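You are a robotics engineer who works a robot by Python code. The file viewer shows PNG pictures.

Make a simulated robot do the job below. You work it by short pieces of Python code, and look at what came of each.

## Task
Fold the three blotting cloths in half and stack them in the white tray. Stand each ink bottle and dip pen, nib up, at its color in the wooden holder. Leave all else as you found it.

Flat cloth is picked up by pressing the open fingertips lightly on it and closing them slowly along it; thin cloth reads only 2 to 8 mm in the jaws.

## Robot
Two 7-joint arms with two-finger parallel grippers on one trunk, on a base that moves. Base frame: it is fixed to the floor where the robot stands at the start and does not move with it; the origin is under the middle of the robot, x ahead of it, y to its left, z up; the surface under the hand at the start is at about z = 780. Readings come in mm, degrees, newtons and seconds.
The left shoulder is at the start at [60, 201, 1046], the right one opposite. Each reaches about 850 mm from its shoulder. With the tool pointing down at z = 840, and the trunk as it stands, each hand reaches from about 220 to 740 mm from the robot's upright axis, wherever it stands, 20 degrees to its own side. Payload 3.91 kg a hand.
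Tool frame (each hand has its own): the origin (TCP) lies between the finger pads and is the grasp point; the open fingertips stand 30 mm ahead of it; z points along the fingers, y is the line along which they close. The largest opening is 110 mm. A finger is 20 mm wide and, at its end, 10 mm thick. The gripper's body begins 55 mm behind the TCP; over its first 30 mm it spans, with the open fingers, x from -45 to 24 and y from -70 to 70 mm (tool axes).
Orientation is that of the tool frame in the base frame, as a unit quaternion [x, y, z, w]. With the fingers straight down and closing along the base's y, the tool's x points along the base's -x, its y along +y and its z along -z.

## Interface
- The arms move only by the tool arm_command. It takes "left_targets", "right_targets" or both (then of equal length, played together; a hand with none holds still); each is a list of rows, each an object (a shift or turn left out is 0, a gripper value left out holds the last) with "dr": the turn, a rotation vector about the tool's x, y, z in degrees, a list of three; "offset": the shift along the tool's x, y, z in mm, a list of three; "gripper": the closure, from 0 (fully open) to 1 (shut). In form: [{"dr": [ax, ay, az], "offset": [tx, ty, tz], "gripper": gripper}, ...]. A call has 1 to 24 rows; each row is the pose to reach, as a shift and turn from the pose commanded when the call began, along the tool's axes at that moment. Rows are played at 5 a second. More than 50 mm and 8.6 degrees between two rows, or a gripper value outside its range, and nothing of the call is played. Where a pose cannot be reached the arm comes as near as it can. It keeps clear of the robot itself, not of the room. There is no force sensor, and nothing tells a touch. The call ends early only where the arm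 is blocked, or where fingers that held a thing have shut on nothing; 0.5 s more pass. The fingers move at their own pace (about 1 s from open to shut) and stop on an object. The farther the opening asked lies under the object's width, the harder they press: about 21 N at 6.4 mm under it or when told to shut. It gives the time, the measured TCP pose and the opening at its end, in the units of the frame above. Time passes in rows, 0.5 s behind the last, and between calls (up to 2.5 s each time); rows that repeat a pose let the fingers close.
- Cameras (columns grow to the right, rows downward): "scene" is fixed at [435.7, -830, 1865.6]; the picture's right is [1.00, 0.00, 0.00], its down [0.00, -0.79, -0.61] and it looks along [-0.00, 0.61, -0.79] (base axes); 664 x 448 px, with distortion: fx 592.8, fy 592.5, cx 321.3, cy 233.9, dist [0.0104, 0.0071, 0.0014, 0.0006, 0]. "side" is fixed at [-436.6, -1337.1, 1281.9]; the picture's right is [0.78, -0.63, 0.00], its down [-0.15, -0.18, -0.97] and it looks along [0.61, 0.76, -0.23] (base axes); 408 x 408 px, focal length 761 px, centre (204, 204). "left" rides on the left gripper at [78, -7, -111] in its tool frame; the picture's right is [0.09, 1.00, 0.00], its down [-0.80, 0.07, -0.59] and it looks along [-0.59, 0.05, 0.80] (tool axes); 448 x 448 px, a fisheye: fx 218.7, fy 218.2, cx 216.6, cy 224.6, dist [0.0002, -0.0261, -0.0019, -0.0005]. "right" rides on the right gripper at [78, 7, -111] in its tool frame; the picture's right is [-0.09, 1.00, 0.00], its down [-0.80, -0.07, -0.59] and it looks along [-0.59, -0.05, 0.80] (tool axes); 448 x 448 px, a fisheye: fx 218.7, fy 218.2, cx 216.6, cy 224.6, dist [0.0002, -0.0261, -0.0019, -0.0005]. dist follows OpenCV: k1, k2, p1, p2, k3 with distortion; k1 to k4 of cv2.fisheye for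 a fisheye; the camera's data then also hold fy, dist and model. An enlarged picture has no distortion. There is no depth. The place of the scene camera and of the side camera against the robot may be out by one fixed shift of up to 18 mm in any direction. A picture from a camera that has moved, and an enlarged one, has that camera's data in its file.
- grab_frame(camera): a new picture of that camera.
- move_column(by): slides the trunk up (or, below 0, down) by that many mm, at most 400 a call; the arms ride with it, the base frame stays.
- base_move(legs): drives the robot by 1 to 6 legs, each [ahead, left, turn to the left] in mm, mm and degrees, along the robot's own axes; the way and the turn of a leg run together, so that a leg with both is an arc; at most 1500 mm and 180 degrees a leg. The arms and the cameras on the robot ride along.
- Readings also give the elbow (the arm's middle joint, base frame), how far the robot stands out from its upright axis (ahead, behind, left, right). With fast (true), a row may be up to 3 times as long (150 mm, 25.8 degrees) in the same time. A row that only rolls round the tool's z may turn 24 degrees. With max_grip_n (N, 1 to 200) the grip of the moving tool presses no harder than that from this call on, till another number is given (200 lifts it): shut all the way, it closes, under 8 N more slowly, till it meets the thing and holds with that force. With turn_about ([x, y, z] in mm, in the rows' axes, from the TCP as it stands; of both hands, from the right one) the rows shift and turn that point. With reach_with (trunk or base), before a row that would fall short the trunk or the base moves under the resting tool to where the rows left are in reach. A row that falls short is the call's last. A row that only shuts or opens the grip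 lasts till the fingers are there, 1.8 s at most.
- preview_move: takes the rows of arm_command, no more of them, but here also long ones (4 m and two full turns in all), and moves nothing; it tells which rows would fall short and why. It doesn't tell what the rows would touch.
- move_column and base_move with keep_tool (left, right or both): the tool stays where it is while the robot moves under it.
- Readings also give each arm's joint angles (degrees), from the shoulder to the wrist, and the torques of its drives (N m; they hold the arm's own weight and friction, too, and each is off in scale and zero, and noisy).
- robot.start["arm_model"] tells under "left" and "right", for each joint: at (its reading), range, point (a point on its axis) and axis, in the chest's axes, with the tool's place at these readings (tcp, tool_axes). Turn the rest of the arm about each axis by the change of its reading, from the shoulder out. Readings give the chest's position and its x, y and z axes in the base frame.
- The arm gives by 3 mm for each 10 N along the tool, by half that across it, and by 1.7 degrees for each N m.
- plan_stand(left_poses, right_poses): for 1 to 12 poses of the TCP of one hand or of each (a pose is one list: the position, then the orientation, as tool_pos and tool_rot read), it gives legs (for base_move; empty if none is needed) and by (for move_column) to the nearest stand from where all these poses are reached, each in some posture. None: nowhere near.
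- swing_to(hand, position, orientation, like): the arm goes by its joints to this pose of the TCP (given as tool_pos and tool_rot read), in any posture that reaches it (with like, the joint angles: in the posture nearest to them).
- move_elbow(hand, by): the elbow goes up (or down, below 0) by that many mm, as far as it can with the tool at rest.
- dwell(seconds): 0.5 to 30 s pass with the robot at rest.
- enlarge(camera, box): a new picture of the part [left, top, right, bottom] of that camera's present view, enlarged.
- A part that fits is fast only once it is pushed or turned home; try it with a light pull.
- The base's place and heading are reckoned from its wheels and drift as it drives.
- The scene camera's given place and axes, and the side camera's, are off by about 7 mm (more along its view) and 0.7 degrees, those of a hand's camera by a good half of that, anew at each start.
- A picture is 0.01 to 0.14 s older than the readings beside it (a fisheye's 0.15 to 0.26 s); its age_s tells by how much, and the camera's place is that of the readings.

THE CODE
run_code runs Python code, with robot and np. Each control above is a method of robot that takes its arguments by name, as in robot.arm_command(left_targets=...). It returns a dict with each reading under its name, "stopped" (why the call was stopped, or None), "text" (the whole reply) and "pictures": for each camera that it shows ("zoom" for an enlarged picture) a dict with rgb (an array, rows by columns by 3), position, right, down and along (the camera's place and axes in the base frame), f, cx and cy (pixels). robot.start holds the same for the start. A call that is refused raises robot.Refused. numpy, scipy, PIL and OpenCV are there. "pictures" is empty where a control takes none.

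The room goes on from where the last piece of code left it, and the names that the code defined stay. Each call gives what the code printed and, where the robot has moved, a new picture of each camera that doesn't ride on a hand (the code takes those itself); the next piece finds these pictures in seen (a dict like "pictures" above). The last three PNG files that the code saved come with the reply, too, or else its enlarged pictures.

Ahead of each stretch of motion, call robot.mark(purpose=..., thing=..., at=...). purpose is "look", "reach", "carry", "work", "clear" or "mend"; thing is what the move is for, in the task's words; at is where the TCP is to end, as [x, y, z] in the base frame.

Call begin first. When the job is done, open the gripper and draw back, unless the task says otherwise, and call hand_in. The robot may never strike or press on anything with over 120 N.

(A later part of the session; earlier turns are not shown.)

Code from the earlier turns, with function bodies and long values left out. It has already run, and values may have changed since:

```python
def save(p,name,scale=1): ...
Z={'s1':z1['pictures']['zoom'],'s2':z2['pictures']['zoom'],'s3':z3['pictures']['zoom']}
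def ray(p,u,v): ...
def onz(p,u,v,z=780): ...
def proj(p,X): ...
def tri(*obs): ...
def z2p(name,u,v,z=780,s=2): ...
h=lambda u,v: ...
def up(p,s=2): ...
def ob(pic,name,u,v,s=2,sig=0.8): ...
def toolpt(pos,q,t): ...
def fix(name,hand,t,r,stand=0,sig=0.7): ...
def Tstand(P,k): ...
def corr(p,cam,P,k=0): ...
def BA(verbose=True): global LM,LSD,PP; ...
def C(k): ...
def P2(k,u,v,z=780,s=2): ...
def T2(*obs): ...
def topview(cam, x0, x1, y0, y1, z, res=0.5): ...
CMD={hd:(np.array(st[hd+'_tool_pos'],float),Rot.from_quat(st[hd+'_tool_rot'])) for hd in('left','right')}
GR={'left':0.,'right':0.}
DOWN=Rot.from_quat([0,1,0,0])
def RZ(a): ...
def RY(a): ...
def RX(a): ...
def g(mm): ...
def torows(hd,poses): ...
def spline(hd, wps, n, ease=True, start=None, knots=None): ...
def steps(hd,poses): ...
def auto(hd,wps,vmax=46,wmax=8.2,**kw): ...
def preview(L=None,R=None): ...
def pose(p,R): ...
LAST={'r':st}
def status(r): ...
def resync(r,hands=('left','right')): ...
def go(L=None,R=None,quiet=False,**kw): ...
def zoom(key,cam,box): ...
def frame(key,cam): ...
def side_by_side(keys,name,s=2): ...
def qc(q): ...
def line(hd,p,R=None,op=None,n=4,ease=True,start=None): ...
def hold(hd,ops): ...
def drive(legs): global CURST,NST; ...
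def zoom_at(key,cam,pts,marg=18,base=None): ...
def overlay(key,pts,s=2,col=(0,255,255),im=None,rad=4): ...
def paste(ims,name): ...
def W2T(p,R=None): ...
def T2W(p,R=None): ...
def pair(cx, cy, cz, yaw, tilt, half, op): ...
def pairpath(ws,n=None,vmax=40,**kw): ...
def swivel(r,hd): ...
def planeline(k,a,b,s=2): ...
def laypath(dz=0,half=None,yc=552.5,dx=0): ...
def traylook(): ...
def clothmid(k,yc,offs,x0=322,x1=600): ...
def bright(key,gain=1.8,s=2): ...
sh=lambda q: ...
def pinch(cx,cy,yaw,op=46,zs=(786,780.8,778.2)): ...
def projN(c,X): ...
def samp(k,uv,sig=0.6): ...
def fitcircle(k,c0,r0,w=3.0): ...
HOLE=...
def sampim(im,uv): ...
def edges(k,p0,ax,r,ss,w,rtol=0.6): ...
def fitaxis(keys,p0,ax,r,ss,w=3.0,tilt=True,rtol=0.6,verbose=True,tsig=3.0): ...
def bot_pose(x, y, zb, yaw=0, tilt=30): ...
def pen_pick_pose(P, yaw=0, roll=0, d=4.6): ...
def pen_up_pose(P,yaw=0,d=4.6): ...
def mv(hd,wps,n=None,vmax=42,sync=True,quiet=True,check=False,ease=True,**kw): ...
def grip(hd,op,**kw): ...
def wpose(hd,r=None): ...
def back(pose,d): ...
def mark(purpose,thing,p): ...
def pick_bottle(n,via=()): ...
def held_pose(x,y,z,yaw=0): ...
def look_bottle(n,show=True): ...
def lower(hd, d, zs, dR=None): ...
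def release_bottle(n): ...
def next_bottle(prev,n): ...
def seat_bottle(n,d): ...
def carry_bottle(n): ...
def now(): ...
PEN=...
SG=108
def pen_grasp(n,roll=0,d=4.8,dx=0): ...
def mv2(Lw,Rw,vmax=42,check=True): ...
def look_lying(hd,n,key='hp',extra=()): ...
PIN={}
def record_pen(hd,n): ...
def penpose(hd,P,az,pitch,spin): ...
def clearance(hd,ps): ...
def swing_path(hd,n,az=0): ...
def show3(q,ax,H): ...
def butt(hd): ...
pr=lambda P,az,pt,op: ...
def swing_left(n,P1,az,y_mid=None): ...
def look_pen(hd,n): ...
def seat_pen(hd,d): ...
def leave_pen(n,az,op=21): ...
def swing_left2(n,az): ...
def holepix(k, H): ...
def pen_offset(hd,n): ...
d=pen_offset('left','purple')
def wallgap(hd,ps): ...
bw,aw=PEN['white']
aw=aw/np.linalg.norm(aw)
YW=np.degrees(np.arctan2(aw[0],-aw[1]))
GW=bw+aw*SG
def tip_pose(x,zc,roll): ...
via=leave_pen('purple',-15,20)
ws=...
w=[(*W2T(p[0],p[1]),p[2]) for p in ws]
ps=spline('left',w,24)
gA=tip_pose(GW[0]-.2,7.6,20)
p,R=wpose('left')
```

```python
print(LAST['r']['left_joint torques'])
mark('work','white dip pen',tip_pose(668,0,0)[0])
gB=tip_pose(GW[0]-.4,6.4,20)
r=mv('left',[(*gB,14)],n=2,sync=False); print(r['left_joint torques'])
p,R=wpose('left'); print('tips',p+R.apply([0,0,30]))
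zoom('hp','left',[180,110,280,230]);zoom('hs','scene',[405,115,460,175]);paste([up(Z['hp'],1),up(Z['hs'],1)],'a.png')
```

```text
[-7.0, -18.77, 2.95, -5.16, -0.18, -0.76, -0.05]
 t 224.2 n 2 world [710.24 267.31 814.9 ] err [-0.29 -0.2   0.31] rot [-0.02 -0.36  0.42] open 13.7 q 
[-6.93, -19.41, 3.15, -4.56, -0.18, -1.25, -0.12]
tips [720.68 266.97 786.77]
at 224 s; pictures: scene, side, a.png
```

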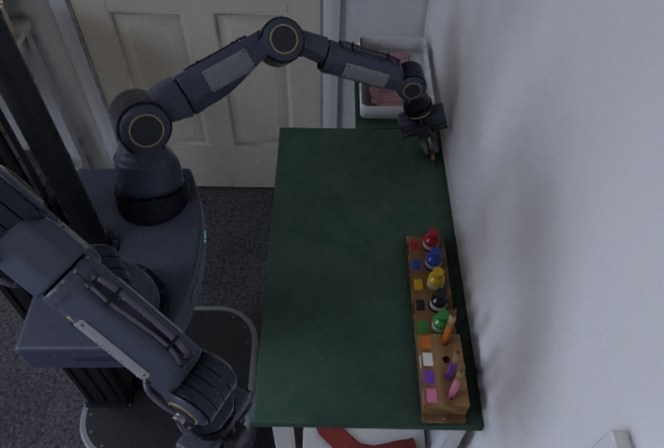

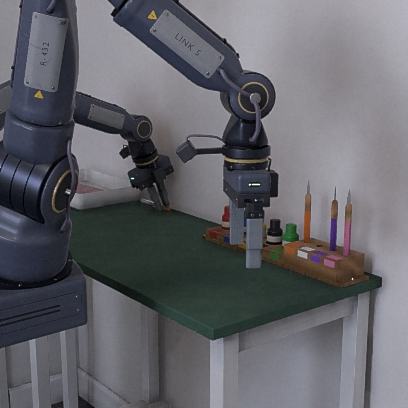

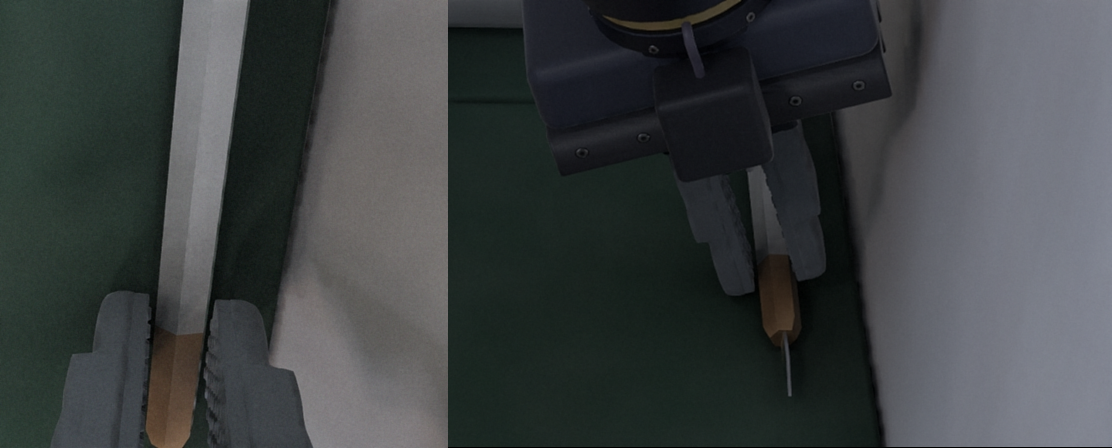

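```python
xs=[719,715,710,704,697,690,683,676,671,668]
rho=np.interp(xs,[668,680,692,704,714,721],[0,2.5,6.5,12,17,20])
ps=[]
for x,rr in zip(xs,rho):
    zc=17*np.sin(np.radians(rr))+(.2 if x>672 else -.5)
    ps.append((*W2T(*tip_pose(x,zc,rr)),GR['left']))
print(wallgap('left',ps).round(0),preview(ps))
r=go(ps,None)
p,R=wpose('left'); print('tips',p+R.apply([0,0,30]))
zoom('hp','left',[170,45,270,235]);zoom('hs','scene',[395,110,455,180]);zoom('hd','side',[125,180,180,225]);paste([up(Z['hp'],1),up(Z['hs'],1),up(Z['hd'],1)],'a.png')
```

```text
[ 8.  9. 10. 11. 12. 15. 18. 22. 26. 28.] every row is in reach
t 226.6 stopped None base [8.0, -115.6, 0.1] chest z 1045.6
  left [671.9 265.1 809.9] err [ 1.15 -0.86  0.4 ] rot err [-0.07  0.41 -0.04] open 13.7 elbow [370.0, 227.0, 1087.0] 
     q [21.1, 75.1, 22.0, 26.6, -41.7, 77.1, -99.6] tau [-5.7, -20.46, 1.66, -3.72, -0.05, 0.14, -0.02]
  right [ 290.1 -545.9  965.1] err [ 0.   0.  -0.1] rot err [0. 0. 0.] open 109.6 elbow [73.0, -430.0, 1365.0] 
     q [-29.9, 1.3, -68.7, 116.6, -18.3, 51.7, 1.3] tau [-1.9, 0.59, 1.01, -3.61, -0.05, -0.02, -0.04]
tips [668.93 268.31 779.9 ]
at 227 s; pictures: scene, side, a.png
```

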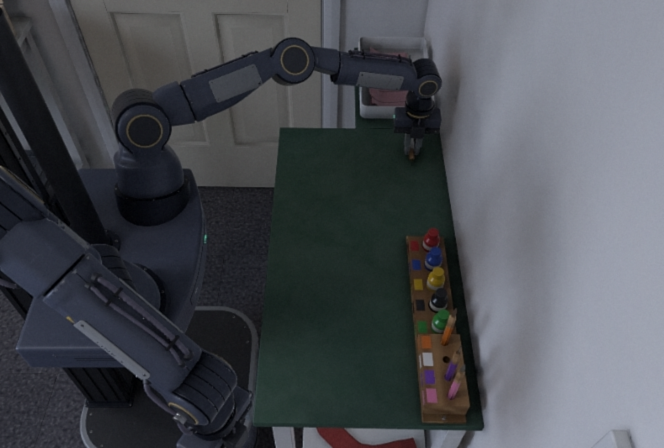

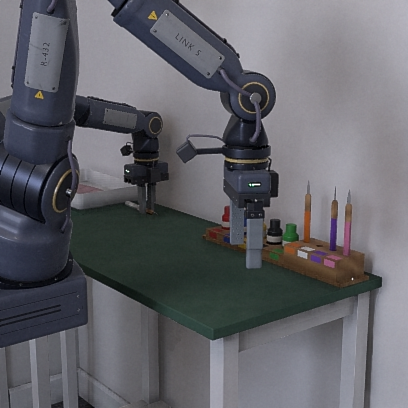

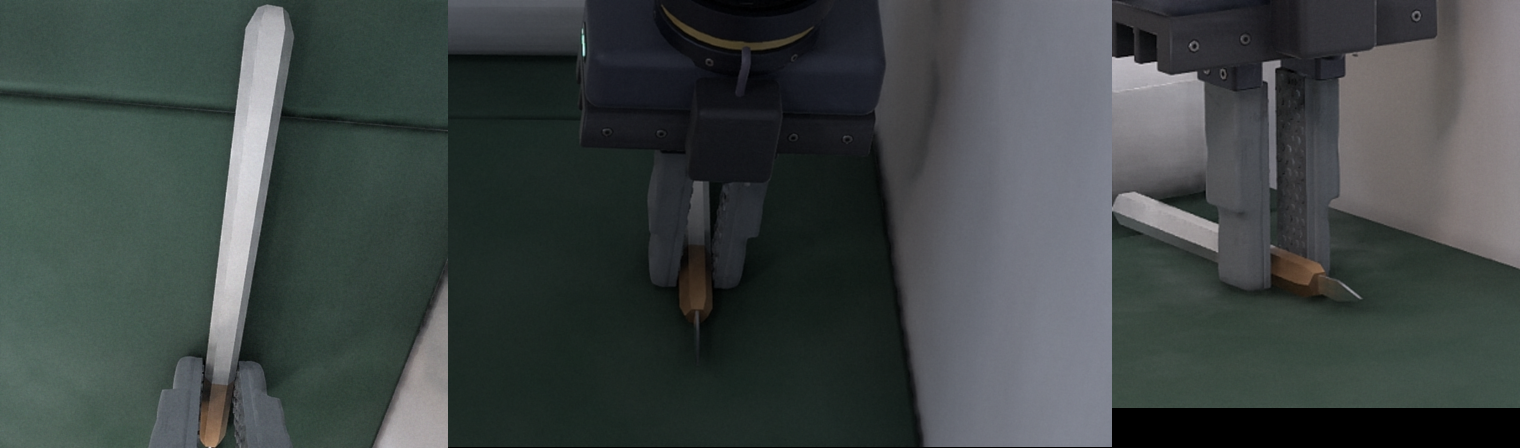

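```python
r=grip('left',0)
p,R=wpose('left')
zoom('hp','left',[170,45,270,235])
a0=-R.apply([1,0,0]); a0[2]=0; a0/=np.linalg.norm(a0); G0=p+R.apply([0,0,24.3]); G0[2]=785.65
pp,ax=fitaxis(['hp'],G0-a0*108,a0,6.45,np.arange(8,92,4.),w=3,rtol=.5,tsig=5); print(pp,ax,G0-a0*108,a0)
mark('carry','white dip pen',penpose('left',[*HOLE['white'],896],-10,90,0)[0])
p0,R0_=CMD['left']
r=go([(p0+[0,0,z],R0_,1.) for z in (2,5,10,17,25)],None)
zoom('hp2','left',[170,45,270,235]);zoom('hd','side',[120,175,175,220]);paste([up(Z['hp'],2),up(Z['hp2'],2)],'a.png');up(Z['hd'],2).save('b.png')
```

```text
grip 11.7 None
    hp 21 dia 13.00 res med 0.00 mad 0.00
[672.53 376.5  787.6 ] [-0.03 -1.    0.  ] [673.04 376.48 785.65] [-0.04 -1.    0.  ]
t 229.5 stopped None base [8.0, -115.6, 0.1] chest z 1045.6
  left [671.5 264.2 833.1] err [ 0.75 -1.76 -1.4 ] rot err [-0.06  1.05 -0.04] open 11.7 elbow [369.0, 225.0, 1099.0] 
     q [20.2, 73.3, 21.9, 26.2, -41.2, 80.0, -99.7] tau [-6.43, -21.93, 1.8, -4.43, -0.11, -0.09, -0.03]
  right [ 290.2 -545.8  965.1] err [ 0.1  0.1 -0.1] rot err [0. 0. 0.] open 109.6 elbow [73.0, -430.0, 1365.0] 
     q [-29.9, 1.3, -68.7, 116.6, -18.3, 51.7, 1.3] tau [-1.85, 0.4, 1.07, -3.57, -0.06, -0.04, -0.06]
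at 230 s; pictures: scene, side, a.png, b.png
```

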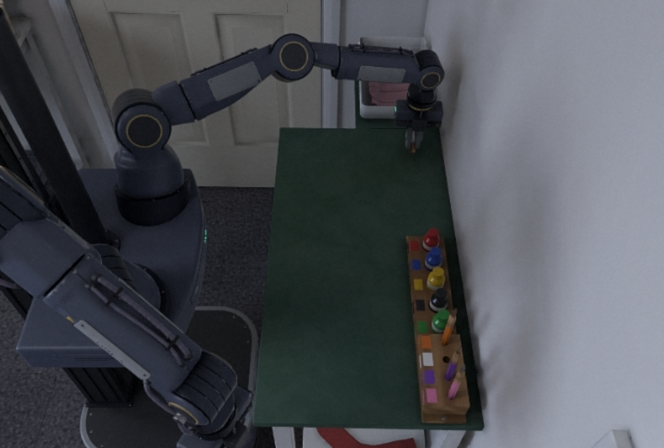

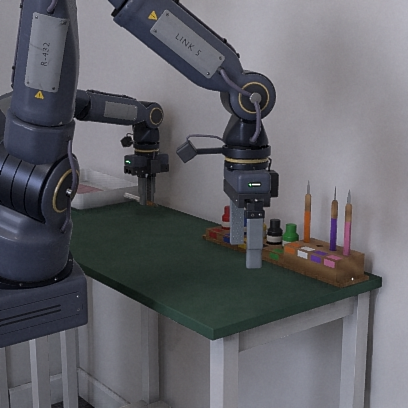

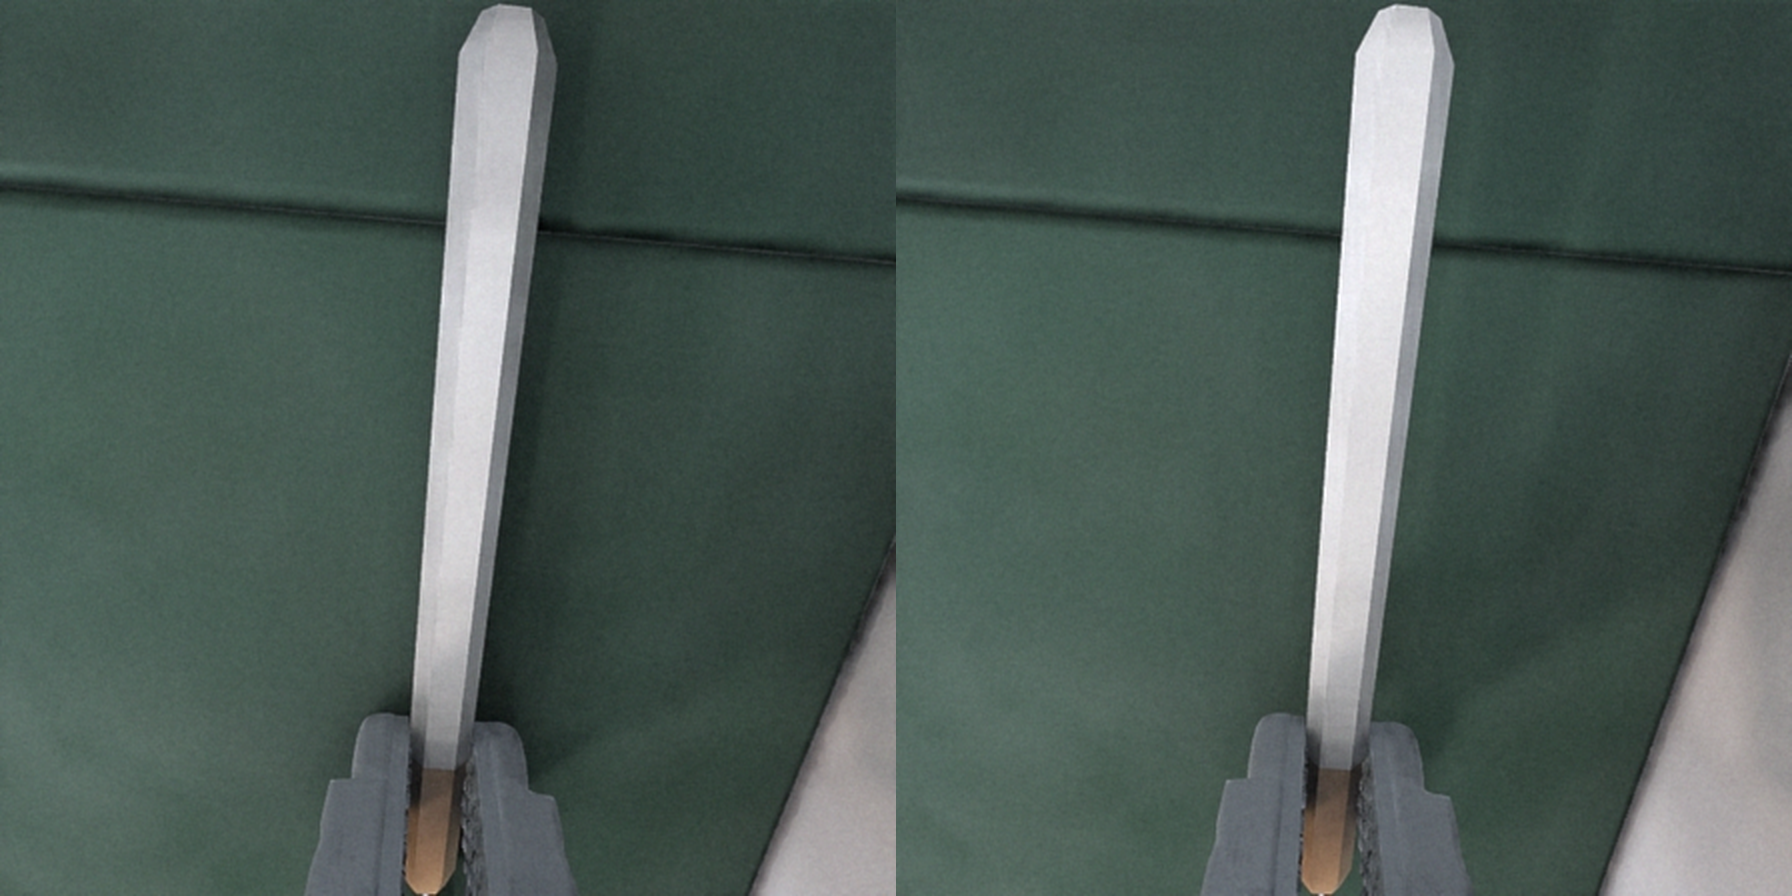

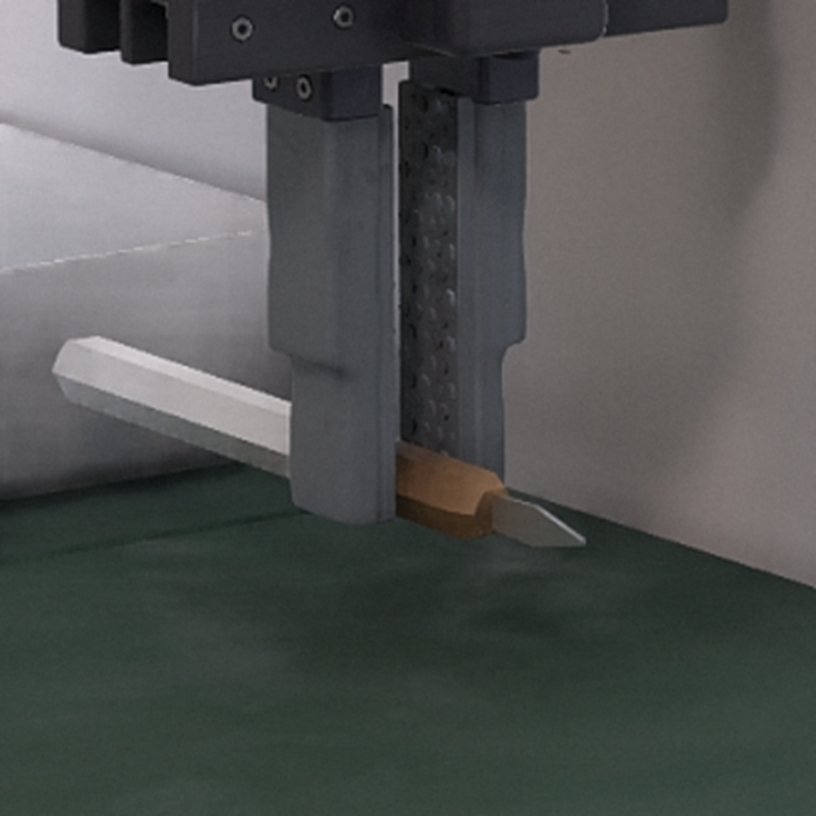

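```python
ce=P2('hp',441,770,791.3); sdiff=(ce-G0)@a0; print('colour edge along the axis from the grip',sdiff)
PIN['left']=(np.array([-sdiff,0,24.3]),np.array([-1.,0,0]))
resync(r,['left'])
az=-10; x,y=HOLE['white']; p,R=wpose('left'); P0=p+R.apply(PIN['left'][0])
ws=[penpose('left',[P0[0]-20,P0[1]-25,850],-2,6,-86),penpose('left',[620,160,890],-5,18,-74),penpose('left',[570,-10,925],-14,40,-48),penpose('left',[560,-160,950],-20,62,-24),
    penpose('left',[572,y+45,962],az-3,83,-5),penpose('left',[x-50,y+9,959],az,90,0),penpose('left',[x-8,y+1.5,954],az,90,0),penpose('left',[x,y,946],az,90,0)]
w=[(*W2T(*p),None) for p in ws]; ps=spline('left',w,24); print(steps('left',ps))
with np.printoptions(precision=0): print(clearance('left',ps)[-7:])
r=mv('left',ws,quiet=False,n=24,check=True)
r=robot.dwell(seconds=0.5);status(r);resync(r,['left'])
d=pen_offset('left','white')
```

```text
colour edge along the axis from the grip -3.970319533869694
[41.3  6.4]
[[ 548. -224.  856.  895. 1018.]
 [ 556. -261.  855.  885. 1021.]
 [ 569. -295.  855.  875. 1024.]
 [ 609. -325.  852.  862. 1022.]
 [ 646. -336.  849.  857. 1019.]
 [ 667. -339.  844.  852. 1014.]
 [ 672. -340.  838.  846. 1008.]]
 t 235.8 n 24 world [ 648.84 -335.33  950.4 ] err [1.18 0.55 0.43] rot [-0.   -0.   -0.12] open 11.7 q [-35.2, 84.0, 10.6, 63.4, -149.4, 62.8, 134.6]
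t 236.4 stopped None base [8.0, -115.6, 0.1] chest z 1046.1
  left [ 652.3 -338.6  950.1] err [ 0.1  0.  -0.3] rot err [0. 0. 0.] open 11.7 elbow [341.0, -84.0, 1146.0] 
     q [-35.2, 84.0, 10.6, 63.4, -149.4, 62.7, 134.6] tau [-5.38, -20.64, 2.37, -4.98, -0.84, 0.84, -0.06]
  right [ 290.3 -546.8  964.6] err [ 0.2 -0.9 -0.6] rot err [ 0.08 -0.14 -0.  ] open 109.6 elbow [74.0, -429.0, 1365.0] 
     q [-30.2, 1.5, -69.0, 116.6, -18.2, 51.6, 1.2] tau [-1.94, 0.46, 0.98, -3.61, -0.05, -0.02, -0.06]
    hs 19 dia 12.70 res med 0.10 mad 0.10
    hd 19 dia 12.90 res med -0.25 mad 0.25
    hl 19 dia 12.80 res med 0.05 mad 0.05
 expected [ 672.86 -339.6   838.13] [0. 0.] seen [ 671.95 -339.54  838.13] [ 0.35 -0.39] hole [ 671.59 -340.09  829.3 ]
  hole in hs (array([ 671.55, -339.98,  829.3 ]), np.float64(7.463816549198137), np.float64(0.07030775403329415))
  hole in hd (array([ 670.74, -340.72,  829.3 ]), np.float64(7.388411999570139), np.float64(0.12020779303307982))
   hs [-0.9   0.44] -0.1 [ 671.59 -340.09  829.3 ]
   hd [-0.67  0.74] 0.43 [ 671.47 -340.02  829.17]
   hl [0.12 0.99] 1.23 [ 671.69 -340.79  829.97]
 pen - hole [0.67 1.17] res [ 0.01 -0.01  0.  ]
at 236 s; pictures: scene, side, a.png
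```

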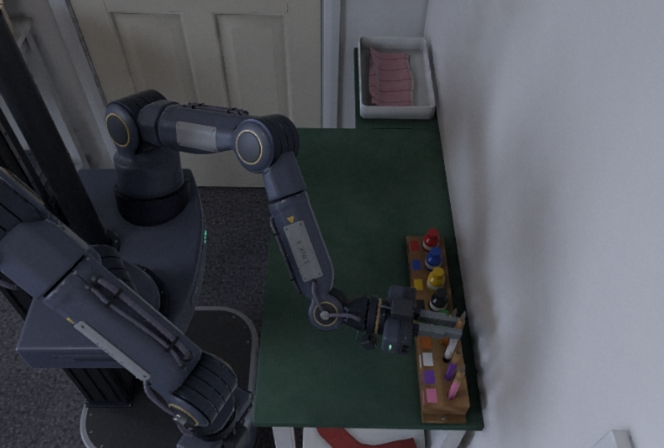

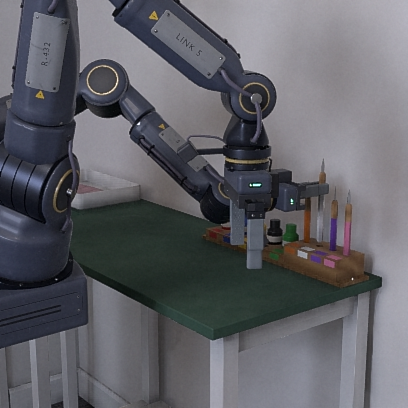

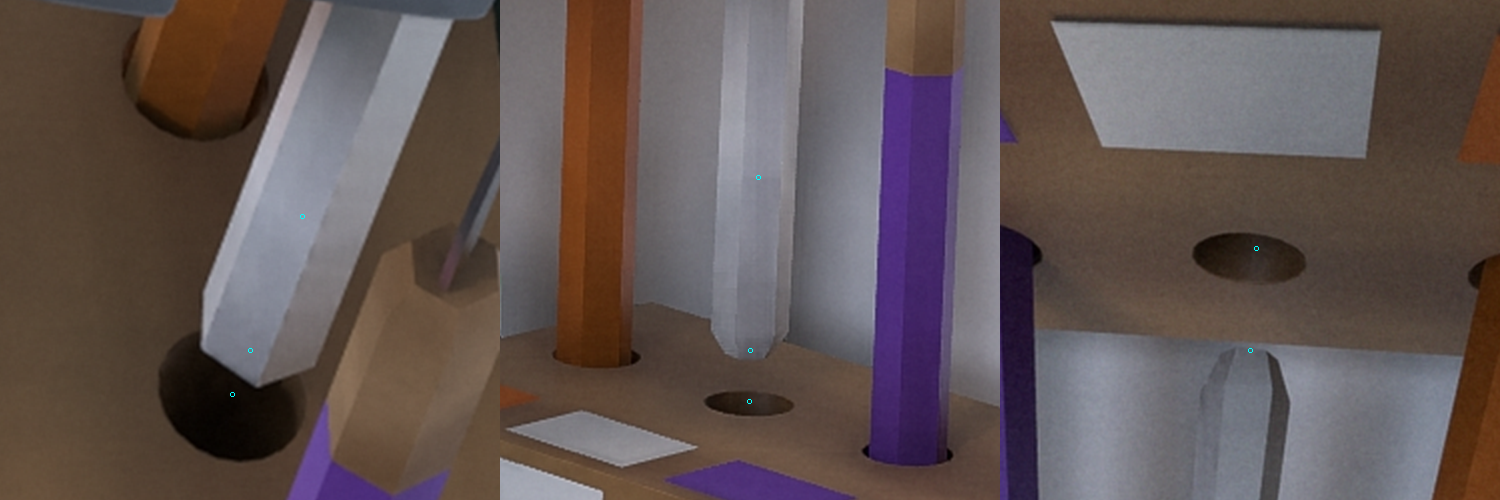

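```python
p0,R0_=CMD['left']; pv=preview([(p0-[0,0,z],R0_,1.) for z in(15,35,54)]); print(pv)
if 'every row' in pv:
    r=seat_pen('left',-d); print(r['left_joint angles'])
    zoom('hd','side',[280,160,380,290]);zoom('hs','scene',[410,300,490,425]);paste([up(Z['hd'],1),up(Z['hs'],1)],'a.png')
```

```text
every row is in reach
 lowered: err [-0.83  0.17  0.33] rot [0.   0.   0.16] open 11.7 None [-4.72, -21.06, 2.11, -4.62, -0.92, 0.84, 0.0]
 lowered: err [-0.13  0.07  0.73] rot [0. 0. 0.] open 11.7 None [-5.51, -19.35, 1.84, -4.38, -0.45, 0.59, -0.05]
 butt [ 672.06 -340.7   787.73]
[-36.6, 90.4, 5.6, 59.4, -149.2, 63.0, 140.1]
at 239 s; pictures: scene, side, a.png
```

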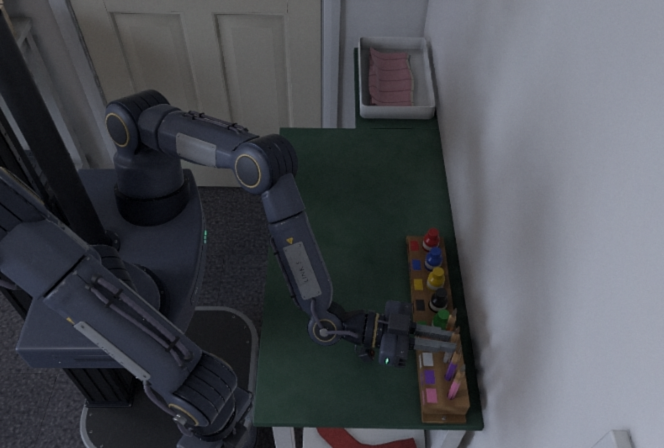

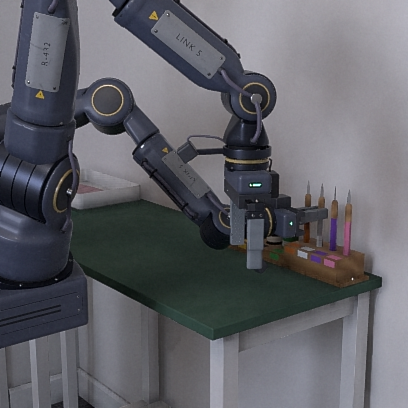

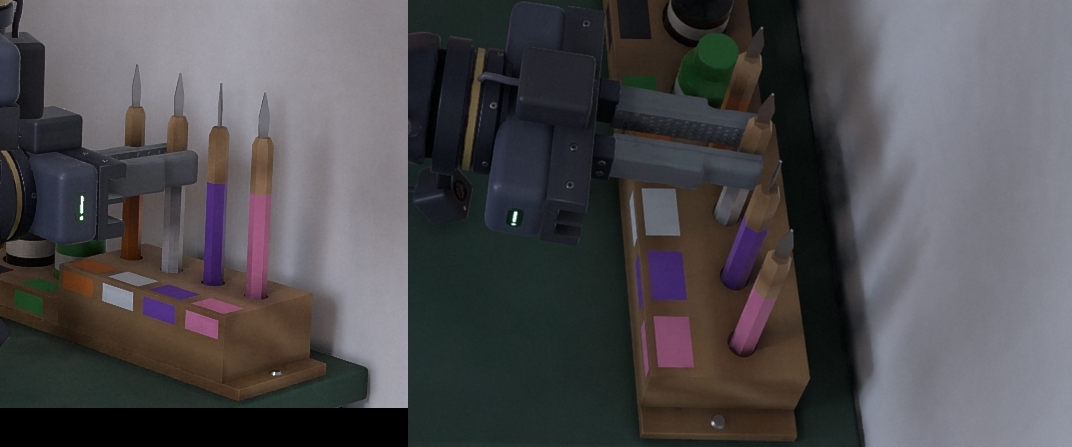

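```python
p,R=wpose('left')
endp=np.array([500,-235,985.]); mark('clear','white dip pen',endp)
grip('left',19)
Rn=RZ(-10)*RY(-90)*DOWN
r=mv('left',[(p-Rn.apply([0,0,22])+[0,0,2],R,19),(p-Rn.apply([0,0,65])+[0,0,14],R,22),(endp,RZ(-18)*RY(-76)*DOWN,110)],check=True,quiet=False,vmax=30)
r=robot.dwell(seconds=1.0);status(r)
zoom('f1','scene',[385,220,490,425]);zoom('f2','scene',[345,28,450,128]);zoom('f3','side',[200,165,380,300]);frame('L2','left')
up(Z['f1'],2).save('a.png');bright('f2',1.5).save('b.png');paste([up(Z['f3'],2),up(Z['L2'],2)],'c.png')
```

```text
grip 18.7 None
 t 242.7 n 10 world [ 498.74 -236.48  984.3 ] err [-1.26 -1.48 -0.7 ] rot [-0.03 -0.26 -0.01] open 110.0 q [-34.6, 54.4, 12.4, 112.8, -145.3, 65.0, 143.0]
t 243.7 stopped None base [8.0, -115.6, 0.1] chest z 1046.2
  left [ 502.  -239.   984.4] err [0.  0.9 0.1] rot err [ 0.02 -0.    0.16] open 110.0 elbow [292.0, 7.0, 1285.0] 
     q [-34.5, 54.4, 12.3, 113.0, -145.3, 65.2, 143.1] tau [-3.69, -14.1, 2.72, -3.58, -0.69, 0.9, -0.05]
  right [ 290.1 -546.7  964.8] err [ 0.  -0.8 -0.4] rot err [ 0.08 -0.14 -0.  ] open 109.6 elbow [75.0, -428.0, 1365.0] 
     q [-30.1, 1.6, -69.0, 116.6, -17.9, 51.5, 1.0] tau [-1.91, 0.6, 0.98, -3.63, -0.06, -0.05, -0.05]
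at 244 s; pictures: scene, side, a.png, b.png, c.png
```

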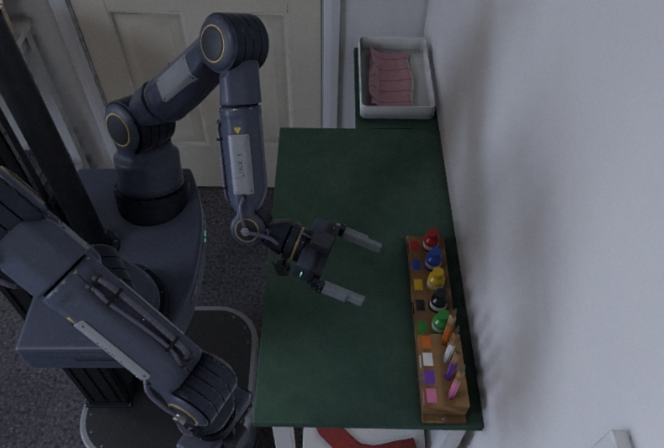

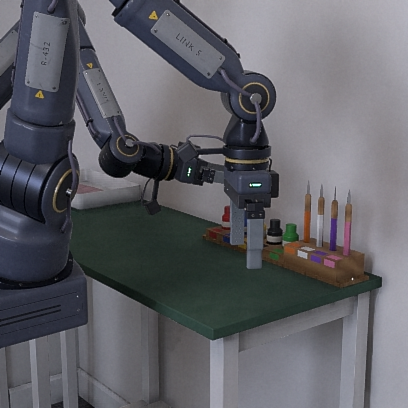

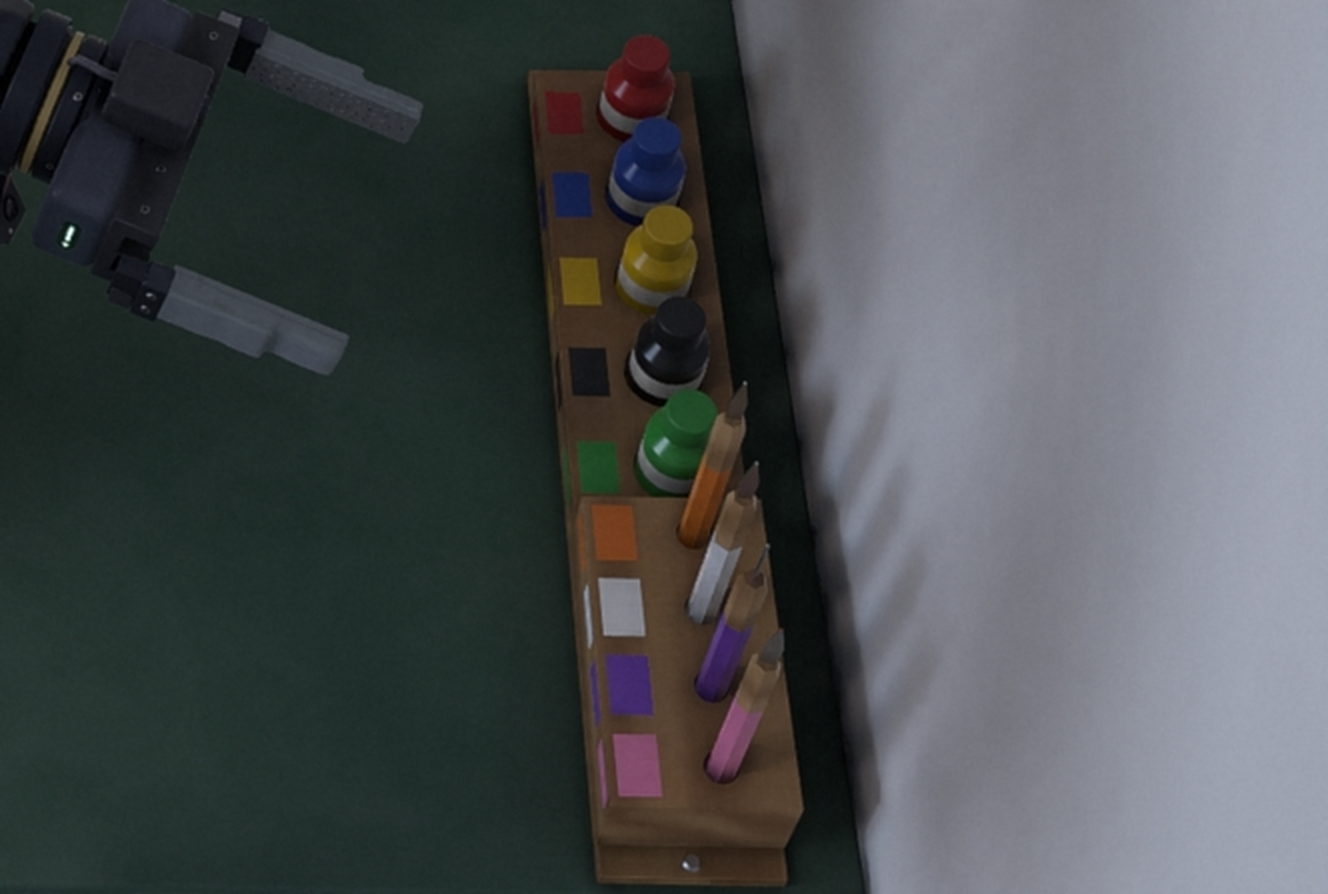

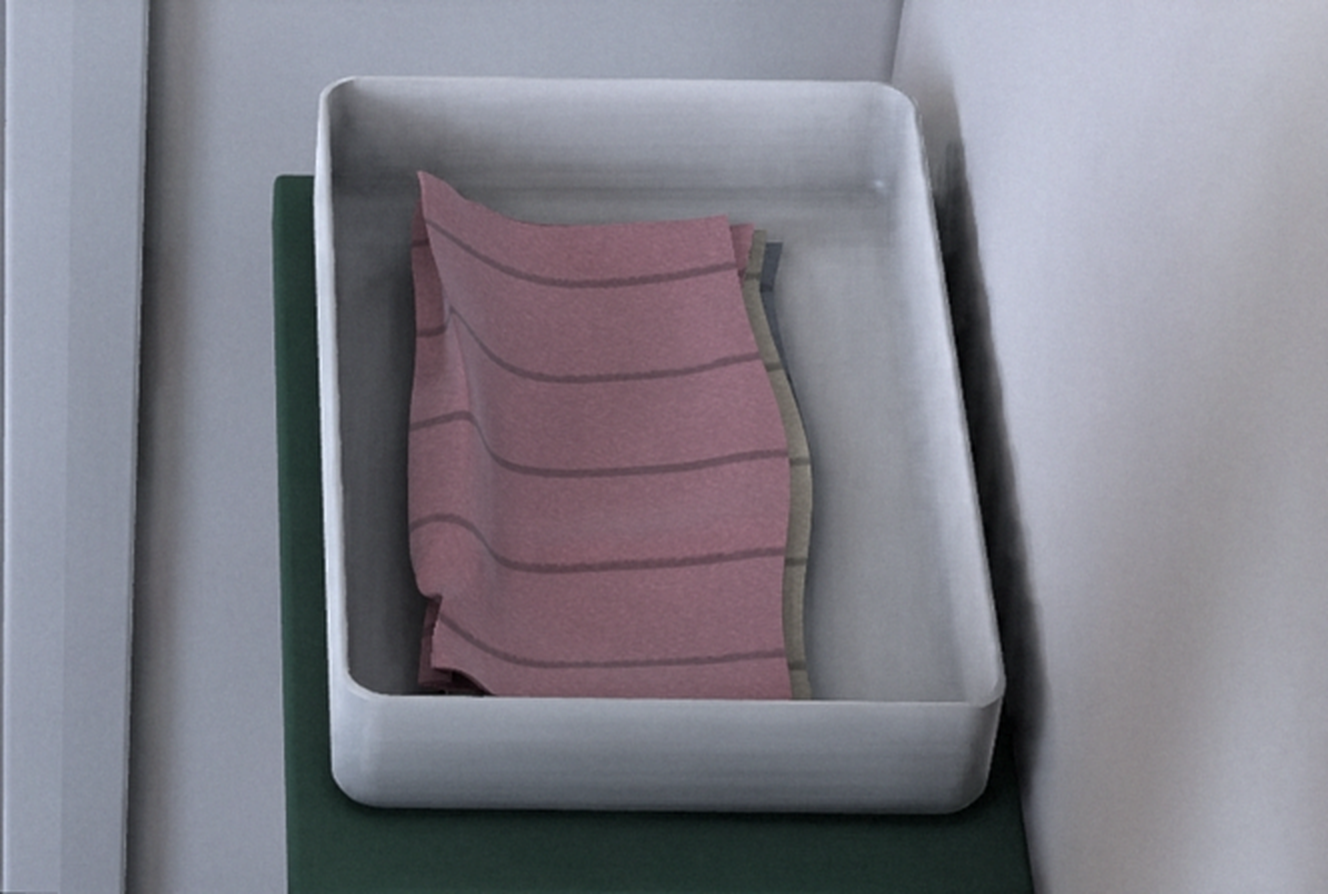

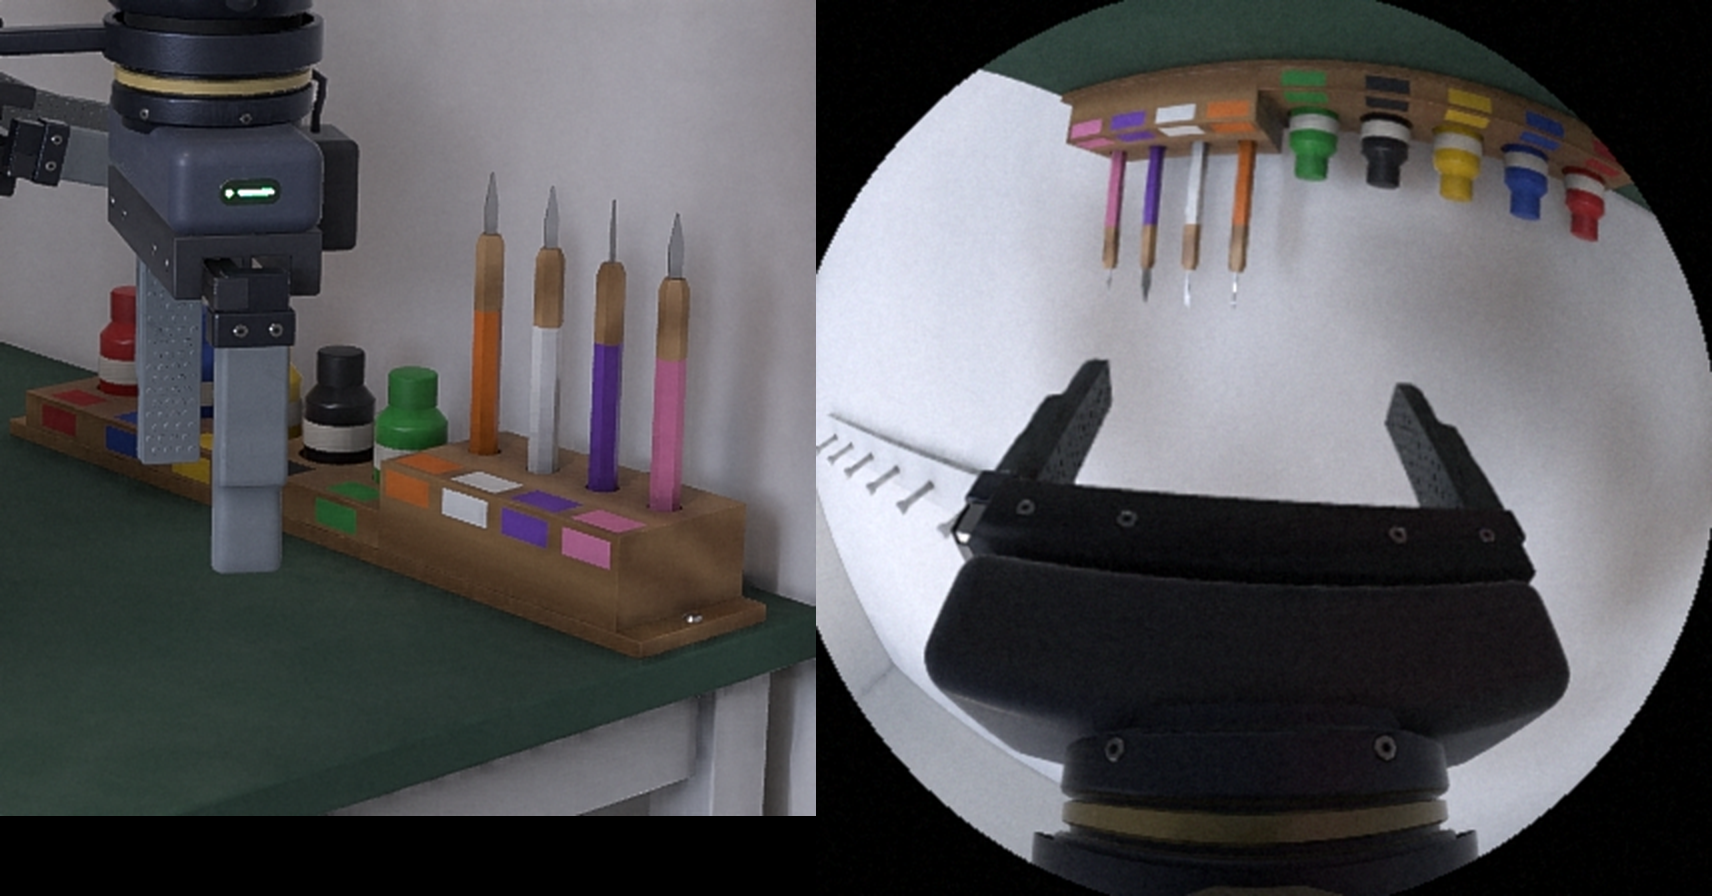

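```python
print('tray rim now',[P2('f2',*q,z=824) for q in [(320,80),(915,85),(1005,700),(335,693)]])
print('tray rim at start',[P2('tray',*q,z=824) for q in [(372,97),(912,100),(995,662),(385,657)]])
for n,a,b in [('orange',(745,382),(492,173)),('white',(756,462),(553,186)),('purple',(768,545),(614,200)),('pink',(781,631),(678,213))]: print(n,T2(('f1',*a,2),('f3',*b,2)))
print('top cloth',[P2('f2',*q,z=z) for q,z in [((724,216),793),((753,225),791),((790,455),793),((410,470),806)]])
```

```text
tray rim now [array([548.94, 712.42, 824.  ]), array([747.84, 708.64, 824.  ]), array([740.52, 395.79, 824.  ]), array([540.82, 399.76, 824.  ])]
tray rim at start [array([549.14, 712.57, 824.  ]), array([747.8 , 709.76, 824.  ]), array([740.7 , 395.25, 824.  ]), array([540.74, 398.54, 824.  ])]
orange (array([ 672.87, -302.61,  957.24]), [0.0, 0.0])
white (array([ 672.09, -339.47,  957.56]), [0.2, 0.2])
purple (array([ 671.45, -375.43,  957.37]), [0.0, 0.0])
pink (array([ 670.91, -411.52,  957.88]), [0.2, 0.2])
top cloth [array([684.82, 680.16, 793.  ]), array([694.58, 677.93, 791.  ]), array([694.89, 552.53, 793.  ]), array([570.87, 528.57, 806.  ])]
at 244 s; pictures: none, as the robot has not moved
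```

Request:
hand_in()

```text
Handed in.
```

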